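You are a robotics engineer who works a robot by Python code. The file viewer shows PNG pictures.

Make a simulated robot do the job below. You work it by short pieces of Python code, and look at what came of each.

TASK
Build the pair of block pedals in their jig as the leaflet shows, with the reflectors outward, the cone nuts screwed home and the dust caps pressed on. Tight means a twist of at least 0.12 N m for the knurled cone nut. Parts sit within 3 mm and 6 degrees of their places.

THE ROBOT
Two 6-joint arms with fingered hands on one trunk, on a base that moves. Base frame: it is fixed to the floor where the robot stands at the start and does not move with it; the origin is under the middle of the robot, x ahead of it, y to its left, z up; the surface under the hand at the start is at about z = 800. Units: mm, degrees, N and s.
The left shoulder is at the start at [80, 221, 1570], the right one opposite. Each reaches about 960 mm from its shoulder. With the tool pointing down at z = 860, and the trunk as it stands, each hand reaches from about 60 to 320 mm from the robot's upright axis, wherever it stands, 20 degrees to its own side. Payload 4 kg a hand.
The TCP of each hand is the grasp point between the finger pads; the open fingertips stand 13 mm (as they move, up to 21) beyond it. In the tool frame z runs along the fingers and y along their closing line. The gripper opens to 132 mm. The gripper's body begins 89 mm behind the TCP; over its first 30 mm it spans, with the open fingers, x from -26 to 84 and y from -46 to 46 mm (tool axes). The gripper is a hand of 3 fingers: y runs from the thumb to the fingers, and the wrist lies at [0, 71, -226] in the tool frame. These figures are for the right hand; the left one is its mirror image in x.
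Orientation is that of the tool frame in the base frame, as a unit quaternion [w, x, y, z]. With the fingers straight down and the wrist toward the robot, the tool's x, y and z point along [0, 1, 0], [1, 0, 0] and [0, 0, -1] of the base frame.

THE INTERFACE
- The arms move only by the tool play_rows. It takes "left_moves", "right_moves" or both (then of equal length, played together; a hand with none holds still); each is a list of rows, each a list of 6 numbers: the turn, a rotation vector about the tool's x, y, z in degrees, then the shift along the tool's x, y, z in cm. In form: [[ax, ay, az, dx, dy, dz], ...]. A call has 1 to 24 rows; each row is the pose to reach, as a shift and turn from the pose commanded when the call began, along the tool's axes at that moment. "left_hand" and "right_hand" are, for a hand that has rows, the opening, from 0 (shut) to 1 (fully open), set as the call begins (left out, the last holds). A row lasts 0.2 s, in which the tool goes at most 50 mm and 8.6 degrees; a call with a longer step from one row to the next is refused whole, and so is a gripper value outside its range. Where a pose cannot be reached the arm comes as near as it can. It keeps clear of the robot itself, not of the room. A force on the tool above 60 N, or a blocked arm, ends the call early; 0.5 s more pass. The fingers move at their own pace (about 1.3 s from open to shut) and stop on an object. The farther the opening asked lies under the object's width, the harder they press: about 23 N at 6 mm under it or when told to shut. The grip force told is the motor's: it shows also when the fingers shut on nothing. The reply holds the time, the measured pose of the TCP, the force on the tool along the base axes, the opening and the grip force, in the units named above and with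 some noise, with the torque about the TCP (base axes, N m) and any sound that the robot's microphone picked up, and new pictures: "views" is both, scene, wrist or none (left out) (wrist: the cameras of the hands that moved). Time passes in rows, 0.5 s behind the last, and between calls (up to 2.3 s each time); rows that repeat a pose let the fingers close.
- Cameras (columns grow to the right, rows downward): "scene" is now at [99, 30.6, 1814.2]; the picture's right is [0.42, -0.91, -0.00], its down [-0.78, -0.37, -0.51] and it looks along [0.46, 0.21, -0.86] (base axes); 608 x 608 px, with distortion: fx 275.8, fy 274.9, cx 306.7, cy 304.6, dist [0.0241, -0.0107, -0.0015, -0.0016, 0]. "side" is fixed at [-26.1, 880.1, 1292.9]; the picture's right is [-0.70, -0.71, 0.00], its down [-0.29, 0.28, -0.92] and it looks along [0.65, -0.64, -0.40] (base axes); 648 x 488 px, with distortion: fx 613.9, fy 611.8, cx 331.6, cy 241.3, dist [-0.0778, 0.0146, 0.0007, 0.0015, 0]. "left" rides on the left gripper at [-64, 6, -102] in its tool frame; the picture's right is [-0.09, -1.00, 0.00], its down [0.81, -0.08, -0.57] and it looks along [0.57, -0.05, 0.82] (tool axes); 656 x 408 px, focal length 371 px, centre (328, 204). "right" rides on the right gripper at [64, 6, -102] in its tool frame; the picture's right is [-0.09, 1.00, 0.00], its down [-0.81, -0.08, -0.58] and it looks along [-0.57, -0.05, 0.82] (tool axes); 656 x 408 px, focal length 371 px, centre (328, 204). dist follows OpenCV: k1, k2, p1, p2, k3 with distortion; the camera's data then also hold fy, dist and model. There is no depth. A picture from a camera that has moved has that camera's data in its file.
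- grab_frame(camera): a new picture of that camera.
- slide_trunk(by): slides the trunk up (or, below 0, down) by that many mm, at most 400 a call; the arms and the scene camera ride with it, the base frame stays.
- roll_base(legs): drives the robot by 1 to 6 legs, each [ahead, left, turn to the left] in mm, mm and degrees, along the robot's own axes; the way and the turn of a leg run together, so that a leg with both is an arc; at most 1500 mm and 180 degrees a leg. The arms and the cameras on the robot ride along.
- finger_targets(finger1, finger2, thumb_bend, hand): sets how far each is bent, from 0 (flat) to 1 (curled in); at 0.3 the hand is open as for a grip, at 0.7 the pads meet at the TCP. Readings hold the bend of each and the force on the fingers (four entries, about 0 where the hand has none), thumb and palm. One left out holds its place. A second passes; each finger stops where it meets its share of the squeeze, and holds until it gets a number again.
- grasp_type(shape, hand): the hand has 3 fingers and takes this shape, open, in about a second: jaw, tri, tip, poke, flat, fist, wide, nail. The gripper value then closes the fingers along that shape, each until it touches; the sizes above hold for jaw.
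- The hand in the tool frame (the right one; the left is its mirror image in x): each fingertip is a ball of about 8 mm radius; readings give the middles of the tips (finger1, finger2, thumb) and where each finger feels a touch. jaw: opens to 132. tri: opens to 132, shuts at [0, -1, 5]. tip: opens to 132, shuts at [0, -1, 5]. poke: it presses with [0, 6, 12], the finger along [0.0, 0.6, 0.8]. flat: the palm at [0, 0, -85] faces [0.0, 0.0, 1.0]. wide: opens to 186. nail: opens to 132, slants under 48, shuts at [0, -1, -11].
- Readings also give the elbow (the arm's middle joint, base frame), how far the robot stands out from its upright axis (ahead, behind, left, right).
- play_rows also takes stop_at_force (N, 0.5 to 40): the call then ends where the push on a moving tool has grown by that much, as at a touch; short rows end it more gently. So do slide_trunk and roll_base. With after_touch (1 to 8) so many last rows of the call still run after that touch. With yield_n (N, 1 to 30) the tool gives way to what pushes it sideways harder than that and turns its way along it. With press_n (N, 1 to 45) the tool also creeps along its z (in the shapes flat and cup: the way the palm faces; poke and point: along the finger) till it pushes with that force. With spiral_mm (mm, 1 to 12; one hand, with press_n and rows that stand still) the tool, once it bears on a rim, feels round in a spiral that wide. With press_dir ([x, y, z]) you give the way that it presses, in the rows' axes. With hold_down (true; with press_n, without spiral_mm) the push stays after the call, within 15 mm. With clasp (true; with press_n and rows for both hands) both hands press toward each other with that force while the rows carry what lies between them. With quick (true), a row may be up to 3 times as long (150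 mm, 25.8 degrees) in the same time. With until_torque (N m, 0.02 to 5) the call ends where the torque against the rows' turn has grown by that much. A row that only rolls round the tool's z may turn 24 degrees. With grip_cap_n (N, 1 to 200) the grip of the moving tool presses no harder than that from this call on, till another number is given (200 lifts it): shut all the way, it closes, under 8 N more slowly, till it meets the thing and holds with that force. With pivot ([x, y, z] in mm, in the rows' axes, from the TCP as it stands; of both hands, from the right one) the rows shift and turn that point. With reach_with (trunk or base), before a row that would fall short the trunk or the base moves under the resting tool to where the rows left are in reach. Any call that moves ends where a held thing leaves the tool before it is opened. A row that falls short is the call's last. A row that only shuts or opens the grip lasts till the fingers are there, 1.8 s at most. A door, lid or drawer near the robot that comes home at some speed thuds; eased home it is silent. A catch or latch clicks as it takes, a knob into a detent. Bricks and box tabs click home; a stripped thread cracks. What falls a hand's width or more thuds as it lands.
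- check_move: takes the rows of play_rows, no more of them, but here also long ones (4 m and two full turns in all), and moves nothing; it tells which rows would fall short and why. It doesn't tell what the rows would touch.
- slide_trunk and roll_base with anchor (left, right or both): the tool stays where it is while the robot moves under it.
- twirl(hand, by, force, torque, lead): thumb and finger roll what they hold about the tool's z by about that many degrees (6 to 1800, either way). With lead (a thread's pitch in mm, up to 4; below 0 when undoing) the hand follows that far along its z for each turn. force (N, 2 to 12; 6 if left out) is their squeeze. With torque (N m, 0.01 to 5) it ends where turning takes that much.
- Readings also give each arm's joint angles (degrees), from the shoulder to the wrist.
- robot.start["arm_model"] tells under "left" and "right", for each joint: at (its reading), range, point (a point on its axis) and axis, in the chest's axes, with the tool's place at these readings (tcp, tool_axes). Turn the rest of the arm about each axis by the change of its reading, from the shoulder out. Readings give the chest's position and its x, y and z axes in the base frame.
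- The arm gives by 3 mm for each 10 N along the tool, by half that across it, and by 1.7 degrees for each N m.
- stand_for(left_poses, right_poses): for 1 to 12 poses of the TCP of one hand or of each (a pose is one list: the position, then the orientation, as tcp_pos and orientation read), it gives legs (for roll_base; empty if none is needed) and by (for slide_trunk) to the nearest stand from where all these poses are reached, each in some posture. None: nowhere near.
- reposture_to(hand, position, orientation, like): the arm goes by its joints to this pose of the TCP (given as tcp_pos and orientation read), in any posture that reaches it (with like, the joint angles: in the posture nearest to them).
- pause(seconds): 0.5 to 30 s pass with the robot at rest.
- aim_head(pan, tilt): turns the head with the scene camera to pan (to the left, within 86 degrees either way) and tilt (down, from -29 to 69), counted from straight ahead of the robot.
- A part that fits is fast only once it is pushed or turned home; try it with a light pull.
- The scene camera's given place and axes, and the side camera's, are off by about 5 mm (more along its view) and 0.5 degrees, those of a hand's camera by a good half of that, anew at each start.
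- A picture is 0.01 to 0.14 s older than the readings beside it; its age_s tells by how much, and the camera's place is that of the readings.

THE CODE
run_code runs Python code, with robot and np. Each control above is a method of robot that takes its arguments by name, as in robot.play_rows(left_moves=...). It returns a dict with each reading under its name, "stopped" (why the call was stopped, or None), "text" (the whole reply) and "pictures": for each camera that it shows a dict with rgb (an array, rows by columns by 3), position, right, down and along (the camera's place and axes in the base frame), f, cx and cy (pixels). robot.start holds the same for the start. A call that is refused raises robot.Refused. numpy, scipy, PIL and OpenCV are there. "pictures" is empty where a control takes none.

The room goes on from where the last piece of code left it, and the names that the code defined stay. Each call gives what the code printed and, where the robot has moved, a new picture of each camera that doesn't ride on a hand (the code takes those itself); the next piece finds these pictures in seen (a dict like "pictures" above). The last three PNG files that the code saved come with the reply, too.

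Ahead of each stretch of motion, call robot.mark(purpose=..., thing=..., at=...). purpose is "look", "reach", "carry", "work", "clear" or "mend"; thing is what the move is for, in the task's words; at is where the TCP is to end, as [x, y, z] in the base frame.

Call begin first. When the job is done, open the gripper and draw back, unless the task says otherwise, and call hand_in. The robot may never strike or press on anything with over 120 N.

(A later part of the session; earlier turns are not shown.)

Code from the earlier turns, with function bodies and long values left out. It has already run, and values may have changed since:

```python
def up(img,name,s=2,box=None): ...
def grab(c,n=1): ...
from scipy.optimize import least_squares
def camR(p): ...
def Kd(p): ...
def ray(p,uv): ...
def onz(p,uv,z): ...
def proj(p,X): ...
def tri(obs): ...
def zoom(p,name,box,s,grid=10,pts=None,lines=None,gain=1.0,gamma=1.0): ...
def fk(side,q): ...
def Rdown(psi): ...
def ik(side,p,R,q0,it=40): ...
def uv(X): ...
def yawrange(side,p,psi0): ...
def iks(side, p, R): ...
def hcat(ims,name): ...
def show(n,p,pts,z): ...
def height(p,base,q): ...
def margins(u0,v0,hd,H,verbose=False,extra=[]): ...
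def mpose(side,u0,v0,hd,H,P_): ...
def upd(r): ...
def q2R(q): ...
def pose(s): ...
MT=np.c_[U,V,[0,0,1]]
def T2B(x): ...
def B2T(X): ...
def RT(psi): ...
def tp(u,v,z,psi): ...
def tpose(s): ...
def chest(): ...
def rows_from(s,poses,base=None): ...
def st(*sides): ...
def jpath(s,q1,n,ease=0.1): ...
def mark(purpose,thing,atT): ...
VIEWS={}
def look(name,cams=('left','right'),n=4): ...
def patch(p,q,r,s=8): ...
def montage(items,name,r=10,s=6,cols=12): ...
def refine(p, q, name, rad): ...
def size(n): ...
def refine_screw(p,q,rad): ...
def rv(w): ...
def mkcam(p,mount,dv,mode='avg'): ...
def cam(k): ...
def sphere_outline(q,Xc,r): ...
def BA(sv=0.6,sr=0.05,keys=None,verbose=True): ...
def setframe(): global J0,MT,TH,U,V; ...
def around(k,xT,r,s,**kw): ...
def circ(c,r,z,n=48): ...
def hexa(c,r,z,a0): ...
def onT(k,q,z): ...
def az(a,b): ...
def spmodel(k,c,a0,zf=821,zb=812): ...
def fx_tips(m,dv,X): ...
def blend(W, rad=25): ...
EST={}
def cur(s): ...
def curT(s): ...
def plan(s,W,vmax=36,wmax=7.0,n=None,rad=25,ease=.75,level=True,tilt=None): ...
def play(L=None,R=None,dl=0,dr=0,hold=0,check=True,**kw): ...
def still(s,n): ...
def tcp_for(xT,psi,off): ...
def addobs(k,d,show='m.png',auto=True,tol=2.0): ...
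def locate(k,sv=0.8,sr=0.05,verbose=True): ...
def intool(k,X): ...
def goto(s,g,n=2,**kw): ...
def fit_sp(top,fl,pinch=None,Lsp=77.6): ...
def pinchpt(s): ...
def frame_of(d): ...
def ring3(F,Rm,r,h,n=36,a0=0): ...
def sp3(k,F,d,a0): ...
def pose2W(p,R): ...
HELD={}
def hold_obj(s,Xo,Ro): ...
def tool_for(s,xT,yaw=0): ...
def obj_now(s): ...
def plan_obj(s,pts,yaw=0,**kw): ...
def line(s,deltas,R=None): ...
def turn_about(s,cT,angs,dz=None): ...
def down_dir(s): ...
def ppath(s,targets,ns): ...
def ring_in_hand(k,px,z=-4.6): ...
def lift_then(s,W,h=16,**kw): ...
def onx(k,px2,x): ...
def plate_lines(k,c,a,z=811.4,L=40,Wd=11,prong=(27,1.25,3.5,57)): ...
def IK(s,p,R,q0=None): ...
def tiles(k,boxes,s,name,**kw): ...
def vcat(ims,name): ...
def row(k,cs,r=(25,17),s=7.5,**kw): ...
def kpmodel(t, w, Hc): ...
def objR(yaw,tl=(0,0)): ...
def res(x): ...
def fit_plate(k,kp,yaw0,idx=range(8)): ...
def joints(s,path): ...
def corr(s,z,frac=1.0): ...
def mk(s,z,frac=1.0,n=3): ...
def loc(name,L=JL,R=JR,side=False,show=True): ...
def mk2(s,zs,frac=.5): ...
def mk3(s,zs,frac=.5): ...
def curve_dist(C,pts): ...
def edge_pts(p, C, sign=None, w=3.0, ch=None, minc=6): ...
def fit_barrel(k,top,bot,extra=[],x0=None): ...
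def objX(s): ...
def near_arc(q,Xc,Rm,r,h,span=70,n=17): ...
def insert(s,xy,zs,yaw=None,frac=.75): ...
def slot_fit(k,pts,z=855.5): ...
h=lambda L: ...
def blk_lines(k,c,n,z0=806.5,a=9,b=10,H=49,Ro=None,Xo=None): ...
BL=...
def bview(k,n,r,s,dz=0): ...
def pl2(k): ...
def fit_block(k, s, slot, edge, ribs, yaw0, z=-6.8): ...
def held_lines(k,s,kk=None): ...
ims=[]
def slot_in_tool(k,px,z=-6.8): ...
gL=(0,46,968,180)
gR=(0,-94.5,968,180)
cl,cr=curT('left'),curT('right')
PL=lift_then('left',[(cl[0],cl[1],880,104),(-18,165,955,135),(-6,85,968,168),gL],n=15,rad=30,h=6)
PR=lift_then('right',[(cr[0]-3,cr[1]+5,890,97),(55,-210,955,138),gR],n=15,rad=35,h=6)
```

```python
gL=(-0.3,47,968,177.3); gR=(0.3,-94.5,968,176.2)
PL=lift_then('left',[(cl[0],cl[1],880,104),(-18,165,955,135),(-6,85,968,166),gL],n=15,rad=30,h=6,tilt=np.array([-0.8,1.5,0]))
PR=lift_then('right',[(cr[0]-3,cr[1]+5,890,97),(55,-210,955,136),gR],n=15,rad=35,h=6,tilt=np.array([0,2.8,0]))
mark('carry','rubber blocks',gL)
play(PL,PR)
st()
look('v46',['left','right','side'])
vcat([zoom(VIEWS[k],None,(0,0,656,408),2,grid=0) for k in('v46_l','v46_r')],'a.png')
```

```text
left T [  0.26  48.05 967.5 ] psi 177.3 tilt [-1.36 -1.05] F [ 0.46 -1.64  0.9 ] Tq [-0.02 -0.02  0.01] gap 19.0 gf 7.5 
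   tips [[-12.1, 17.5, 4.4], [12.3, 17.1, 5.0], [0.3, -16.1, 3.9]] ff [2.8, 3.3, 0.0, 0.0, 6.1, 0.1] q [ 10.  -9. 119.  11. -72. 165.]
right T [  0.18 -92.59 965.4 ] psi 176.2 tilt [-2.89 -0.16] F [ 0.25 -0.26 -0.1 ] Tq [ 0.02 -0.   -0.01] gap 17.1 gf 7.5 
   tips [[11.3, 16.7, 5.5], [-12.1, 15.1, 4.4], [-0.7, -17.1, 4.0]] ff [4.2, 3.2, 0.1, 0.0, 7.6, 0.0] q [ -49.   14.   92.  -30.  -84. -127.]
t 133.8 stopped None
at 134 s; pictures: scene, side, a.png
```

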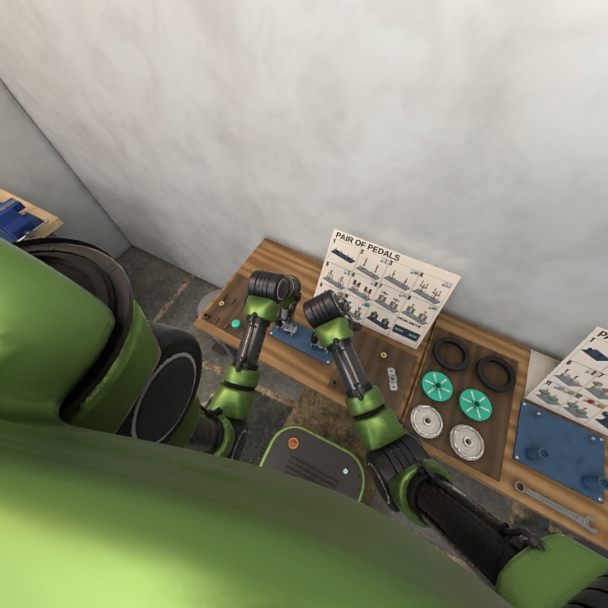

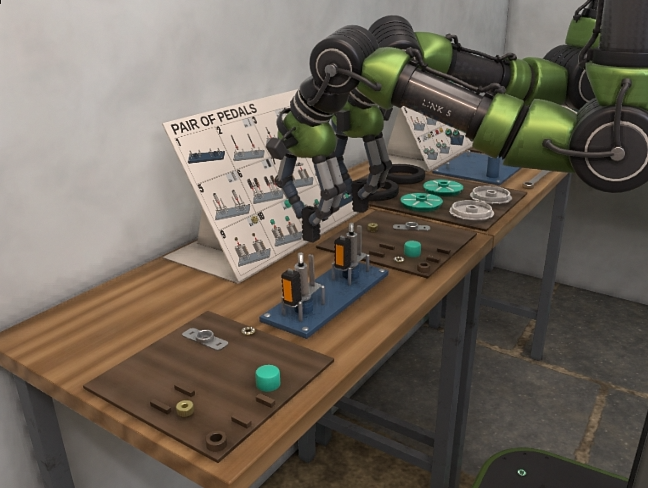

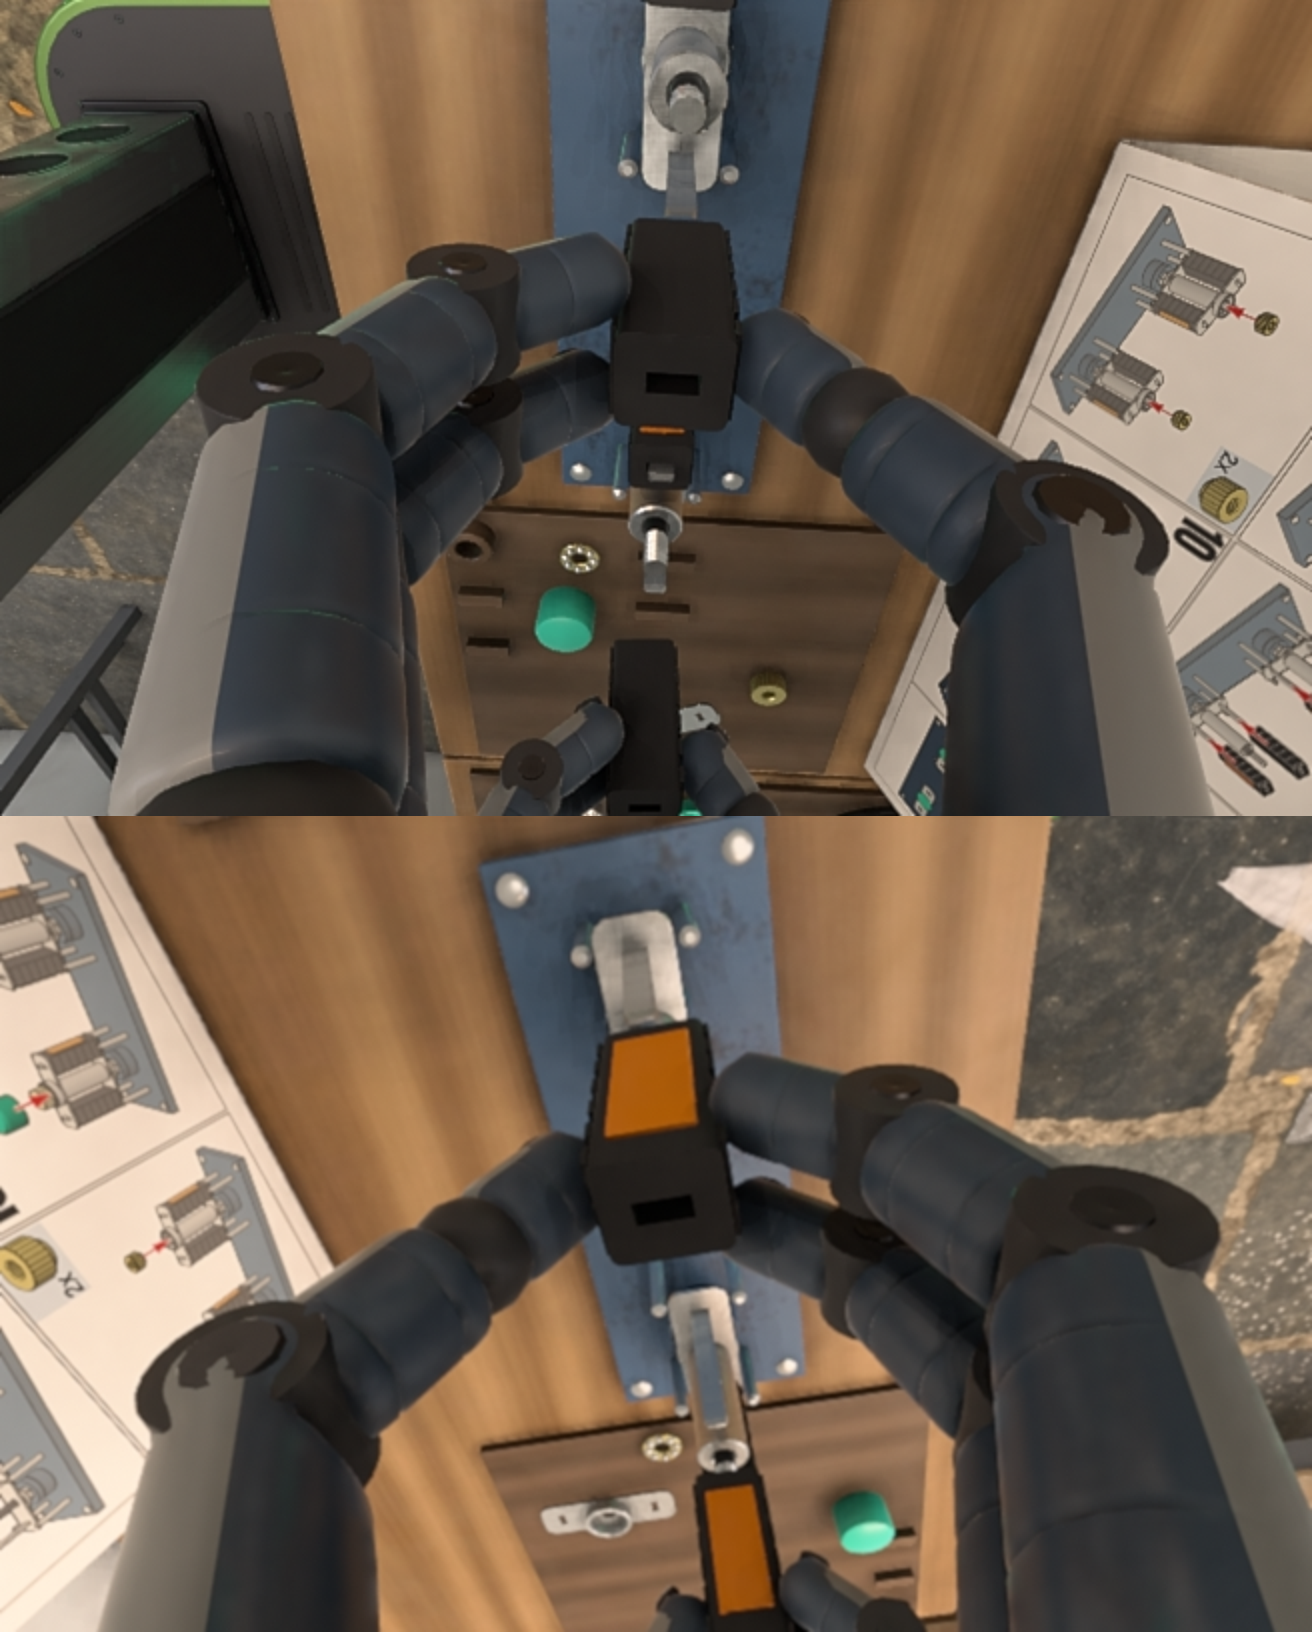

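```python
it=addobs('v46_l',{'pLrn':(627,168),'pLrf':(729,174),'pRrn':(619,493),'pRrf':(695,497),'sRn':(580,472),'sRf':(732,481),'ringR2':(579,558),'nutR':(768,694)}); locate('v46_l')
it+=addobs('v46_r',{'sRf':(511,889-816),'sRn':(737,846-816),'pRrf':(581,956-816),'pRrn':(690,936-816),'pLrf':(659,1310-816),'pLrn':(739,1297-816),'sLf':(641,1388-816),'sLn':(787,1366-816),'pLlf':(682,1410-816),'pLln':(753,1400-816),'ringL1':(662,1447-816),'oL1':(564,1520-816),'oL2':(655,1506-816)}); locate('v46_r')
montage(it,'m.png',r=14,s=3.5,cols=13)
ims=[]
for k,x in(('v46_l',(0,44,870)),('v46_r',(0,-96,870))): ims.append(around(k,x,36,9,lines=pl2(k)))
hcat(ims,'a.png')
ims=[]
for k,x in(('v46_r',(0,43,875)),('v46_l',(0,-97,890))): ims.append(around(k,x,36,9,lines=pl2(k)))
hcat(ims,'b.png')
```

```text
v46_l tool [ -0.25  49.76 967.19] | reading-vision [ 0.51 -1.71  0.31] camdata-vision [ 0.94 -1.55 -1.01] rot [-0.    0.01  0.01] 
   res {'pLrn': (0.2, -0.3), 'pLrf': (-2.0, -0.3), 'pRrn': (0.6, 0.7), 'pRrf': (0.4, 0.5), 'sRn': (-0.1, -0.0), 'sRf': (-0.2, -0.1), 'ringR2': (-0.0, -0.0), 'nutR': (-0.1, -0.2)}
v46_r tool [ -0.4  -93.34 964.4 ] | reading-vision [0.59 0.75 1.  ] camdata-vision [ 1.1   0.11 -0.56] rot [ 0.02 -0.01  0.04] 
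   res {'sRf': (-0.0, 0.1), 'sRn': (-0.4, -0.4), 'pRrf': (1.4, 0.5), 'pRrn': (-0.3, -0.4), 'pLrf': (0.6, 0.3), 'pLrn': (-0.0, -0.6), 'sLf': (-0.3, 0.2), 'sLn': (-0.2, 0.3), 'pLlf': (0.4, -0.1), 'pLln': (-0.5, -0.2), 'ringL1': (-0.0, 0.0), 'oL1': (0.2, 0.3), 'oL2': (0.3, 0.0)}
at 134 s; pictures: m.png, a.png, b.png
```

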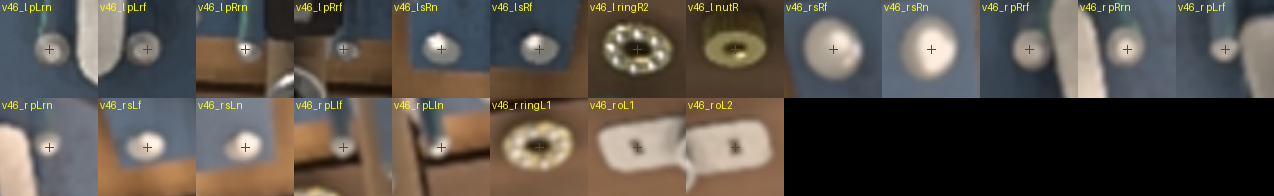

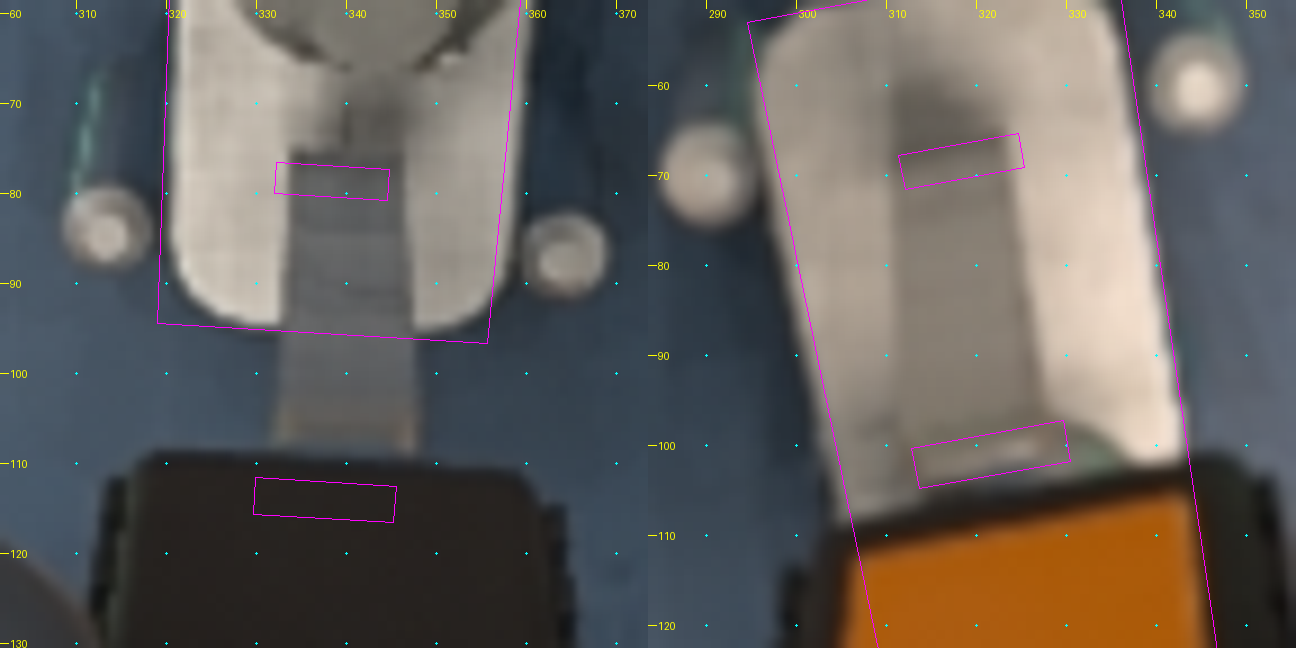

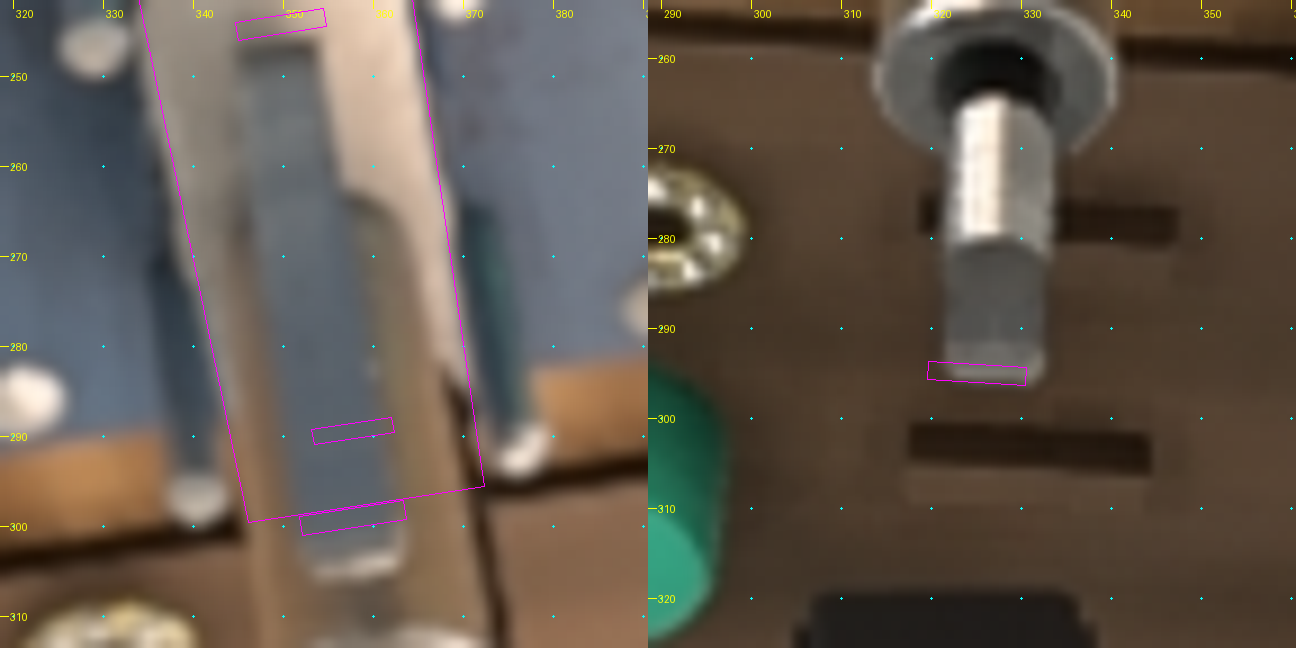

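```python
def platemod(x,c): # origin: plate top centre
    return T2B([c[0]+x[0],c[1]+x[1],838+x[2]]),MT@rv(np.radians(x[3:6]))
def pts(x,c,L): o,Rm=platemod(x,c); return o+np.array(L,float)@Rm.T
def res(x):
    c=(0,70.1); l,r=cam('v46_l'),cam('v46_r'); e=[]
    e+=list((proj(r,pts(x,c,[(0,-27,56.3)])[0])-(358,304.7))/[1,.5])
    e+=list((proj(r,pts(x,c,[(0,-28.1,0)])[0])-(349.4,246.4))/[1,.7])
    e+=list((proj(l,pts(x,c,[(0,-25.9,0)])[0])-(339.8,75.3))/.7)
    e+=list(curve_dist(proj(l,pts(x,c,[(0,-25.9,0),(0,-25.9,57)])),[(340,106)])/.4)
    e+=list(curve_dist(proj(l,pts(x,c,[(-20,-38,0),(20,-38,0)])),[(331,94.6),(349,95.3)])/.5)
    e+=list(x/[1,1,1,5,2,2]); return np.array(e)
r_=least_squares(res,np.zeros(6)); print(r_.x,np.round(r_.fun,1)); xL=r_.x
print('tip',B2T(pts(xL,(0,70.1),[(0,-27,56.3)])[0]),'base',B2T(pts(xL,(0,70.1),[(0,-27,0)])[0]),proj(cam('v46_l'),pts(xL,(0,70.1),[(0,-27,56.3)])[0]))
a,b=(('v46_r',(320.3,101.2)),('v46_l',(327,294.8)))
print(onT(a[0],np.array(a[1]),894.5),onT(b[0],np.array(b[1]),894.5))
r_=least_squares(lambda x:np.r_[proj(cam(a[0]),T2B(x))-a[1],proj(cam(b[0]),T2B(x))-b[1]],[0,30,895]); print(r_.x,r_.fun)
ims=[zoom(VIEWS[k],None,(290,98,380,222),7,gamma=.55,lines=held_lines(k,s)) for s,k in(('left','v46_l'),('right','v46_r'))]
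hcat(ims,'a.png')
ims=[zoom(VIEWS['v46_r'],None,(335,318,405,408),9,gamma=.55,lines=held_lines('v46_r','left','v46_l')),zoom(VIEWS['v46_l'],None,(290,314,360,408),9,gamma=.55,lines=held_lines('v46_l','right','v46_r'))]
hcat(ims,'b.png')
```

```text
[ 0.28  1.33  0.19 -3.28  0.23  0.74] [-0.5  0.1 -0.2 -0.5 -0.2  0.5 -0.2  0.2 -0.1  0.3  1.3  0.2 -0.7  0.1  0.4]
tip [  0.84  47.7  895.95] base [  0.63  44.48 839.74] [339.8  106.27]
[  0.63 -97.07 894.5 ] [  1.42 -97.44 894.5 ]
[  0.85 -97.15 894.72] [-0.48  0.08 -0.75 -0.06]
at 134 s; pictures: a.png, b.png
```

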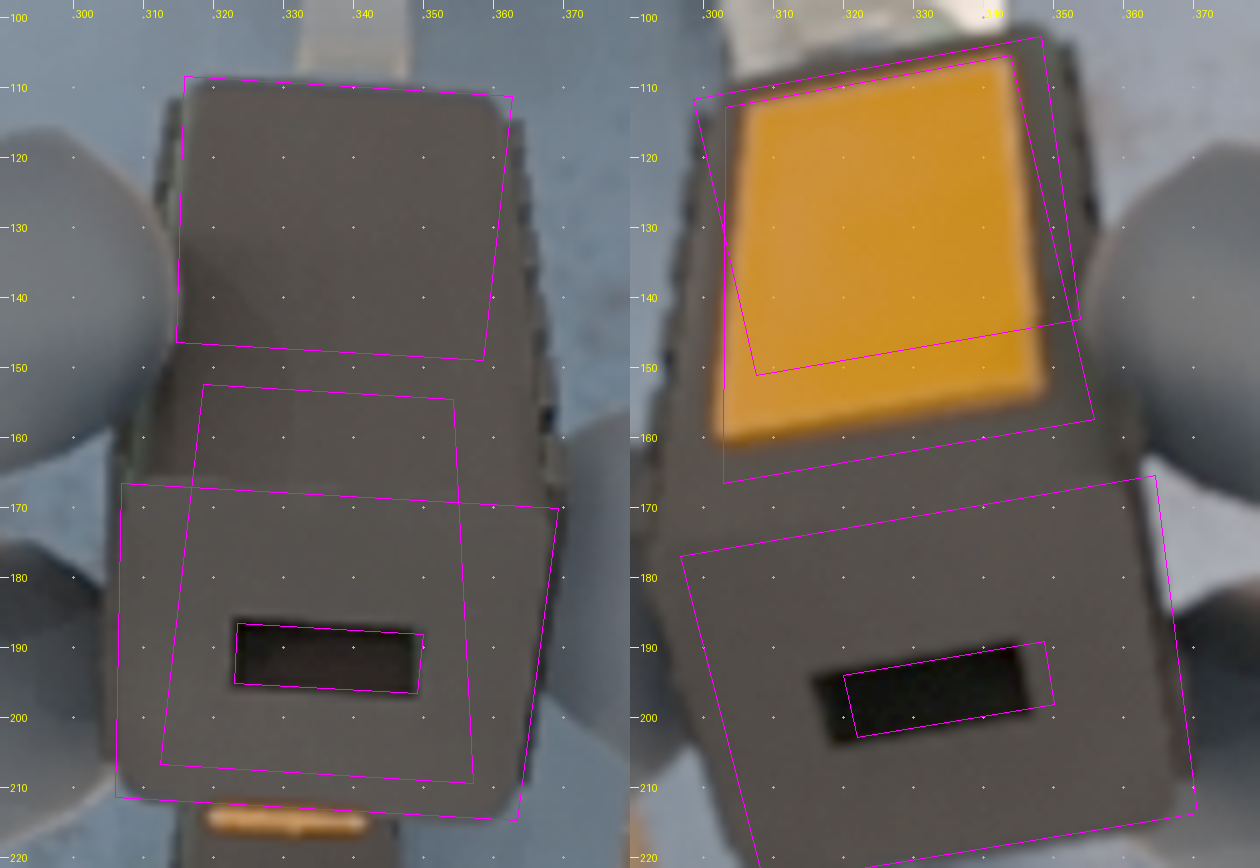

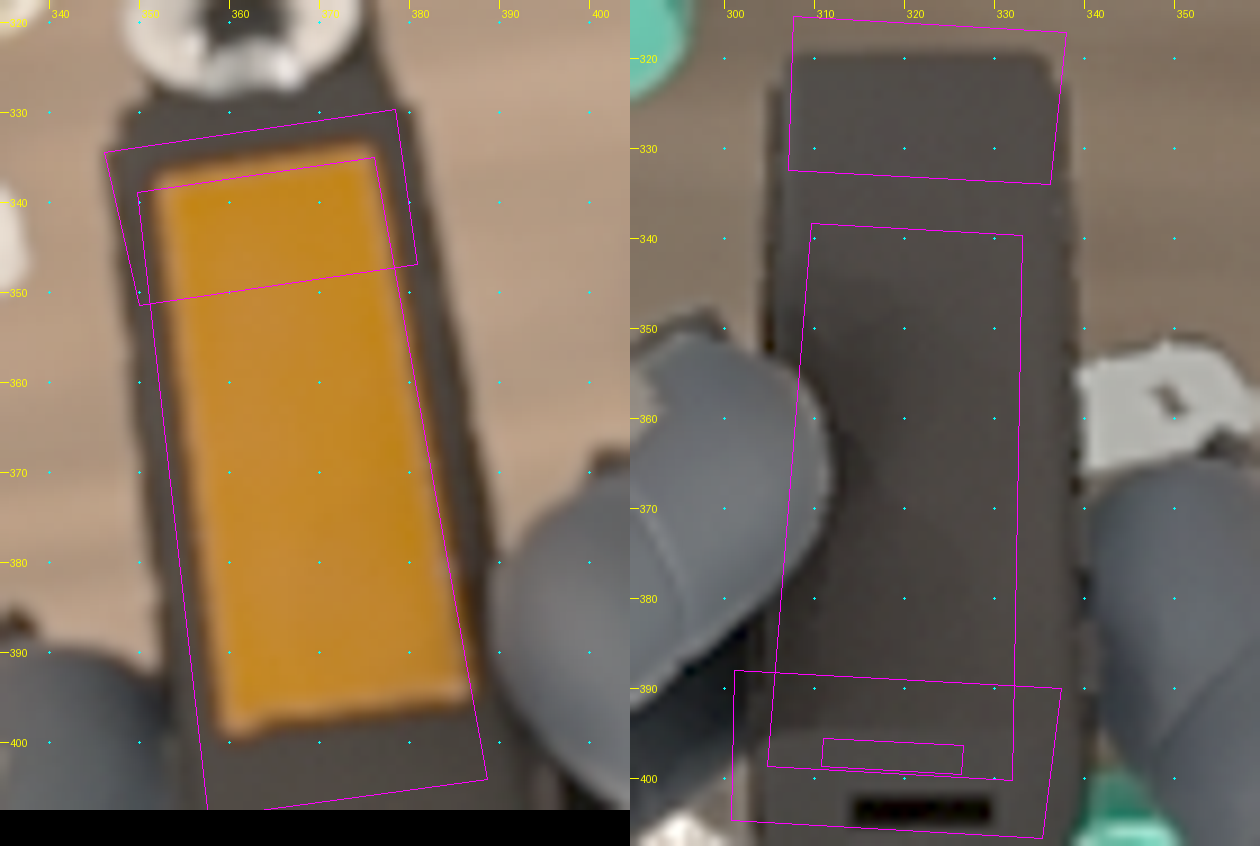

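```python
def fit_block2(k,ko,s,slot,edge,ribs,yaw0,oedge=None,oslot=None,refl=None,orefl=None,z0=-6.8,zs=1.5,RF=(7.2,5.6,9.9)):
    q=cam(k); o=cam(ko); t,R=q['tool']; R0=RT(180).T@objR(yaw0); sg=np.sign((R0.T@(R.T@(q['position']-t)))[0])
    def mod(x): return x[:3],rv(np.radians(x[3:6]))@R0
    def res(x):
        p,Rm=mod(x); F=lambda L,q=q:proj(q,t+(p+np.array(L,float)@Rm.T)@R.T)
        S=F([(2.05,4.55,0),(-2.05,4.55,0),(-2.05,-4.55,0),(2.05,-4.55,0)]); e=[]
        for c in slot: e+=list(S[np.argmin(np.linalg.norm(S-c,axis=1))]-c)
        e+=list(curve_dist(F([(sg*9,-14,-49),(sg*9,14,-49)]),edge)*1.5)
        Rb=F([(sg*7.5,10.7,-47.5),(sg*7.5,-10.7,-47.5)]); e.append(2*(Rb.mean(0)[0]-np.mean(ribs,0)[0]))
        if oedge is not None: e+=list(curve_dist(F([(-sg*9,-14,-49),(-sg*9,14,-49)],o),oedge)*.7)
        if oslot is not None: e.append(.7*(F([(0,0,0)],o)[0]-oslot)[1])
        if orefl is not None: e.append(.7*(F([(RF[2],0,-RF[1]),(RF[2],0,-49+RF[1])],o)[:,1].mean()-np.mean(orefl)))
        e.append((x[2]-z0)/zs*.5)
        return np.array(e)
    r_=least_squares(res,[0,0,z0,0,0,0]); p,Rm=mod(r_.x); B=p+Rm@[0,0,-49]
    print(k,'top',p,'rot',r_.x[3:],'bottom',B,'res',np.round(r_.fun,1)); HELD[s]=(B,Rm); print(obj_now(s))
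fit_block2('v46_l','v46_r','left',[(323.2,185.8),(350,187.5),(349.2,197.3),(323,195.8)],[(320,108.7),(355,110.8)],[(313.5,112),(364.5,114.7)],270,orefl=(335,397.5),z0=-6)
fit_block2('v46_r','v46_l','right',[(315.2,194.1),(345,189.2),(347.2,199.6),(317.8,204.5)],[(307,108.2),(344,101.7)],[(298.3,113.5),(353,103.7)],270,oedge=[(310,319.4),(332,319.2)],oslot=(322,403.4))
ims=[zoom(VIEWS[k],None,(290,98,380,222),7,gamma=.55,lines=held_lines(k,s)) for s,k in(('left','v46_l'),('right','v46_r'))]
hcat(ims,'a.png')
ims=[zoom(VIEWS['v46_r'],None,(335,318,405,408),9,gamma=.55,lines=held_lines('v46_r','left','v46_l')),zoom(VIEWS['v46_l'],None,(290,314,360,408),9,gamma=.55,lines=held_lines('v46_l','right','v46_r'))]
hcat(ims,'b.png')
zoom(VIEWS['v46_side'],'c.png',(270,195,390,315),9,grid=0,gamma=.7,lines=held_lines('v46_side','left','v46_l')[:2]+held_lines('v46_side','right','v46_r')[:2]+[proj(cam('v46_side'),pts(xL,(0,70.1),[(4,-27,0),(4,-27,56.3),(-4,-27,56.3),(-4,-27,0)])),proj(cam('v46_side'),pts(np.zeros(6),(0.5,-70.2),[(4,-27,0),(4,-27,56.3),(-4,-27,56.3),(-4,-27,0)]))])
```

```text
v46_l top [ 2.78 -0.35 -3.96] rot [ 1.46 -1.53 -2.75] bottom [ 1.44 -1.56 45.01] res [ 0.   0.1  0.2 -0.1  0.   0.  -0.3 -0.  -0.   0.   0.   0.1  0.7]
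(array([  0.15,  47.4 , 922.19]), array([-0.1 , -0.42]), np.float64(-89.89915607859507))
v46_r top [ 1.78 -0.25 -8.76] rot [ 0.55  1.73 -4.79] bottom [ 3.23 -0.78 40.22] res [-0.3 -0.3  0.2 -0.2  0.1  0.4 -0.1  0.1  0.2 -0.1  0.  -0.3 -0.6 -0.9 -0.7]
(array([ -1.87, -96.65, 924.21]), array([2.37, 1.79]), np.float64(-89.0110861677262))
at 134 s; pictures: a.png, b.png, c.png
```

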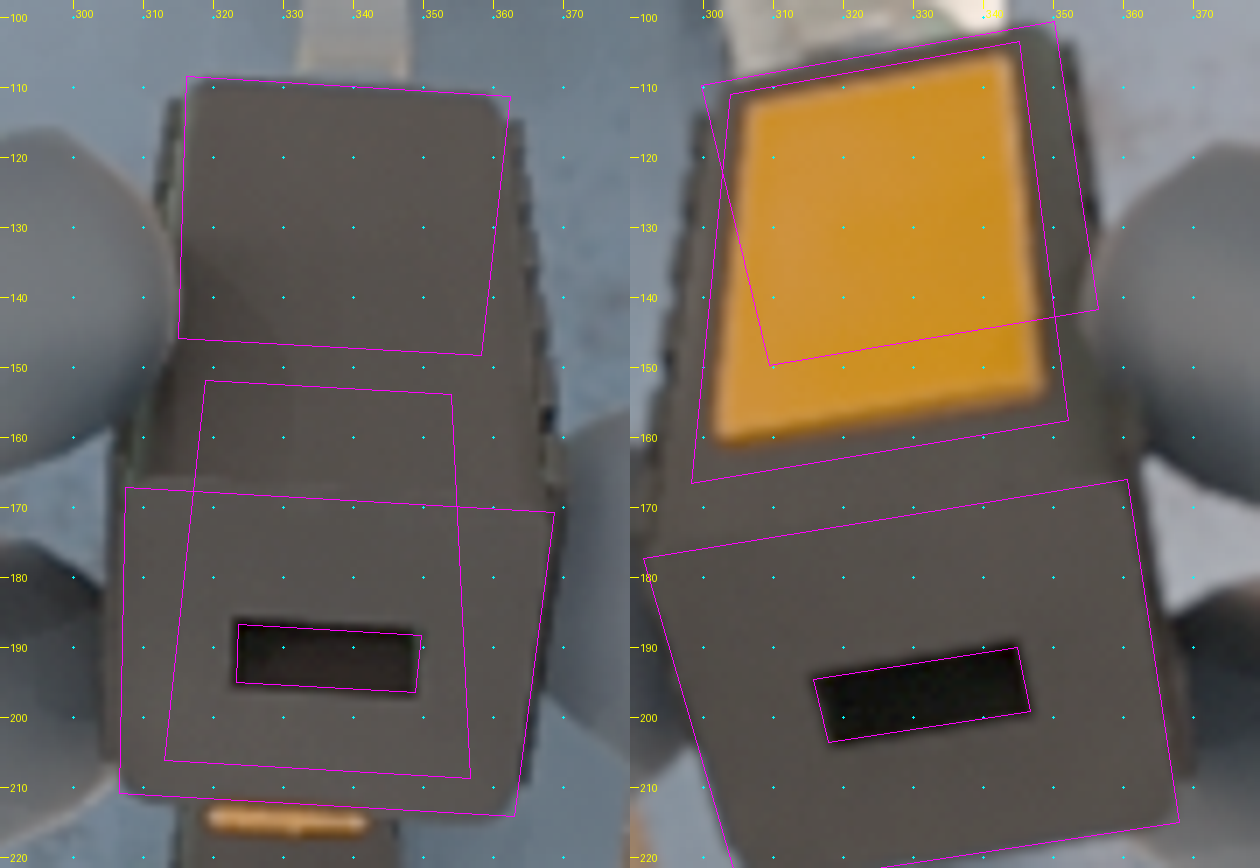

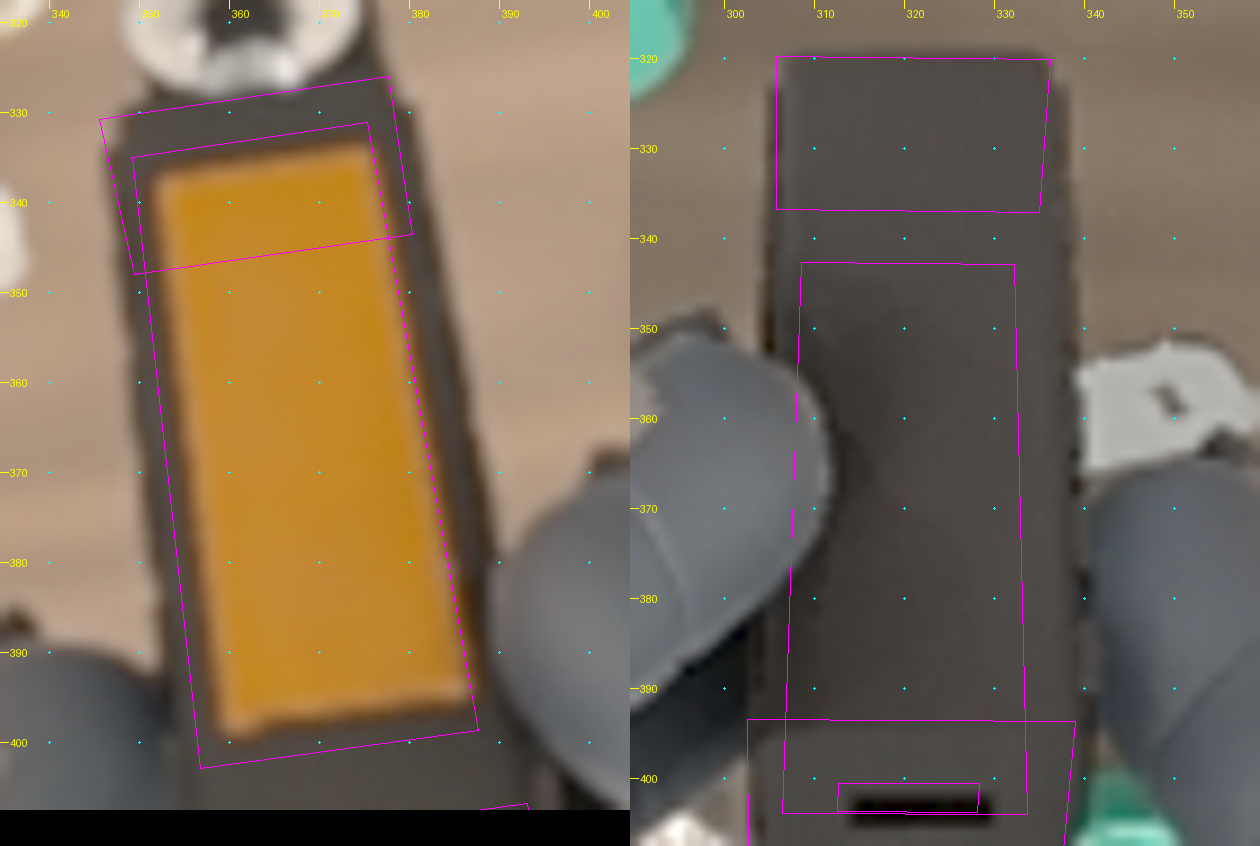

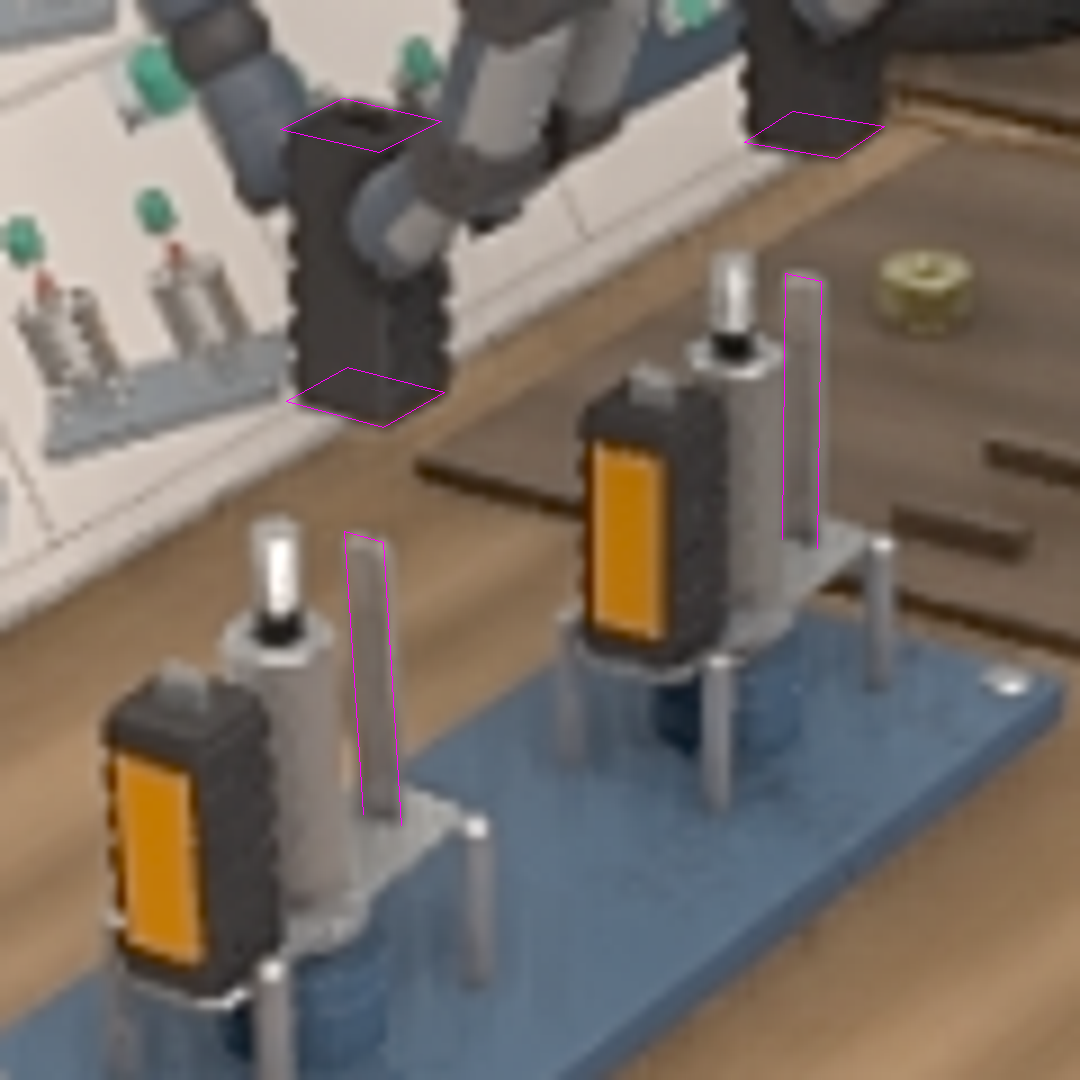

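```python
def quad(k,cs,w=2.0,minc=2):
    cs=np.array(cs,float); Ls=[]
    for i in range(4):
        a,b=cs[i],cs[(i+1)%4]; n=max(5,int(np.linalg.norm(b-a))); C=a+np.linspace(.2,.8,n)[:,None]*(b-a)
        E=edge_pts(VIEWS[k],C,w=w,minc=minc); m=E.mean(0); d=(b-a)/np.linalg.norm(b-a)
        if np.linalg.norm(b-a)>15: d=np.linalg.svd(E-m)[2][0]
        Ls.append((m,d))
    out=[]
    for i in range(4):
        (m0,d0),(m1,d1)=Ls[i-1],Ls[i]; s=np.linalg.solve(np.c_[d0,-d1],m1-m0); out.append(m0+s[0]*d0)
    return np.array(out)
Q={}
for k,cs in (('v39_l',[(324.6,182.8),(352.2,185.5),(350.6,195.8),(323.3,193.2)]),('v46_l',[(323.2,185.8),(350,187.5),(349.2,197.3),(323,195.8)]),('v39_r',[(316.2,194.7),(344.8,192.2),(345.8,202.9),(316.9,205.2)]),('v46_r',[(315.2,194.1),(345,189.2),(347.2,199.6),(317.8,204.5)])):
    Q[k]=quad(k,cs,minc=1); X_=np.array([slot_in_tool(k,c) for c in Q[k]])
    print(k,np.round(Q[k],1).tolist(),np.round([np.linalg.norm(X_[i]-X_[(i+1)%4]) for i in range(4)],2))
for k,cs in (('v39_l',[(320.3,109.8),(356.3,113.7),(362.8,156.3),(319.5,152.3)]),('v46_r',[(306,112),(343.5,105),(349,154),(301.5,161)]),('v44_r',[(310.5,111.5),(348.5,108),(354.5,156),(306.5,159.5)]),('v39_l',[(302.7,327.8),(326.8,329.5),(325.7,387.8),(298.2,385.2)]),('v46_r',[(351.5,337),(376,333),(387,395),(359,399.5)])):
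    c=quad(k,cs,w=2.5); print(k,np.round(c,1).tolist(),np.round([np.linalg.norm(c[i]-c[(i+1)%4]) for i in range(4)],2))
```

```text
v39_l [[324.9, 182.5], [352.6, 185.4], [350.9, 196.0], [323.5, 193.1]] [9.13 4.22 9.21 4.15]
v46_l [[322.7, 185.6], [349.5, 187.1], [348.6, 197.4], [322.5, 195.8]] [8.81 4.07 8.77 4.02]
v39_r [[315.8, 194.7], [344.8, 192.0], [345.8, 202.8], [316.6, 205.6]] [8.82 4.   9.09 4.05]
v46_r [[315.2, 193.7], [345.0, 188.9], [347.4, 199.8], [317.9, 204.5]] [9.16 4.08 9.22 4.08]
v39_l [[320.6, 109.7], [355.5, 114.0], [362.7, 153.5], [320.8, 151.7]] [35.2  40.13 41.88 42.04]
v46_r [[306.4, 112.2], [343.9, 105.1], [348.3, 152.7], [301.4, 159.9]] [38.21 47.73 47.46 47.9 ]
v44_r [[311.0, 111.9], [348.3, 108.3], [354.1, 156.0], [306.6, 158.6]] [37.51 48.01 47.53 46.87]
v39_l [[303.6, 328.6], [326.9, 329.9], [325.1, 387.5], [299.2, 385.0]] [23.32 57.61 25.97 56.55]
v46_r [[351.7, 337.1], [375.8, 333.7], [387.1, 394.7], [359.3, 398.1]] [24.32 62.03 28.04 61.48]
at 134 s; pictures: none, as the robot has not moved
```

```python
PR_={'left':(1.0,47.3),'right':(0.65,-97.1)}
P={s:ppath(s,[tool_for(s,(*PR_[s],z),yw)],[4]) for s,z,yw in(('left',900.5,270.5),('right',899.5,270.5))}
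play(P['left'],P['right'])
JL2=['pLrn','pRrn','pRrf','sRn','sRf','ringR2','nutR']; JR2=['sRf','sRn','pRrn','pLrf','pLrn','sLf','sLn','pLlf','pLln','ringL1','oL1','oL2']
loc('v47',JL2,JR2,side=True)
for s in PR_: print(s,obj_now(s))
def pl3(k): return [proj(cam(k),pts(x,c,[(4,-27,0),(4,-27,56.3),(-4,-27,56.3),(-4,-27,0)])) for x,c in((xL,(0,70.1)),(np.zeros(6),(0.5,-70.2)))]
hcat([zoom(VIEWS[k],None,(250,20,410,408),3.2,grid=0,gamma=.7,lines=pl3(k)+held_lines(k,'left','v47_l')[1:3]+held_lines(k,'right','v47_r')[1:3]) for k in('v47_l','v47_r')],'a.png')
zoom(VIEWS['v47_side'],'c.png',(280,195,380,295),11,grid=0,gamma=.7,lines=held_lines('v47_side','left','v47_l')[:2]+held_lines('v47_side','right','v47_r')[:2]+pl3('v47_side'))
```

```text
v47_l tool [ -0.14  49.03 944.24] | reading-vision [ 0.54 -0.8   0.36] camdata-vision [-0.28 -0.42 -1.62] rot [-0.01  0.    0.02] 
   res {'pLrn': (-0.0, -0.4), 'pRrn': (0.7, 0.7), 'pRrf': (-0.9, 0.0), 'sRn': (0.0, -0.0), 'sRf': (-0.2, -0.1), 'ringR2': (0.1, 0.2), 'nutR': (0.2, -0.1)}
v47_r tool [  0.73 -95.23 939.76] | reading-vision [-1.26 -0.17  1.74] camdata-vision [ 0.96 -0.61  0.26] rot [ 0.02 -0.01  0.06] 
   res {'sRf': (0.3, 0.2), 'sRn': (-0.4, -0.0), 'pRrn': (-0.2, -0.2), 'pLrf': (0.6, 0.4), 'pLrn': (-0.0, -0.5), 'sLf': (-0.3, 0.1), 'sLn': (-0.2, 0.0), 'pLlf': (0.3, -0.1), 'pLln': (-0.4, -0.2), 'ringL1': (0.1, -0.1), 'oL1': (0.3, 0.3), 'oL2': (0.3, 0.2)}
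left (array([  0.2 ,  46.57, 899.25]), array([ 0.  , -0.29]), np.float64(-89.50183445822991))
right (array([  0.85, -97.3 , 899.46]), array([0.08, 0.02]), np.float64(-89.56886426987559))
at 135 s; pictures: scene, side, m.png, a.png, c.png
```

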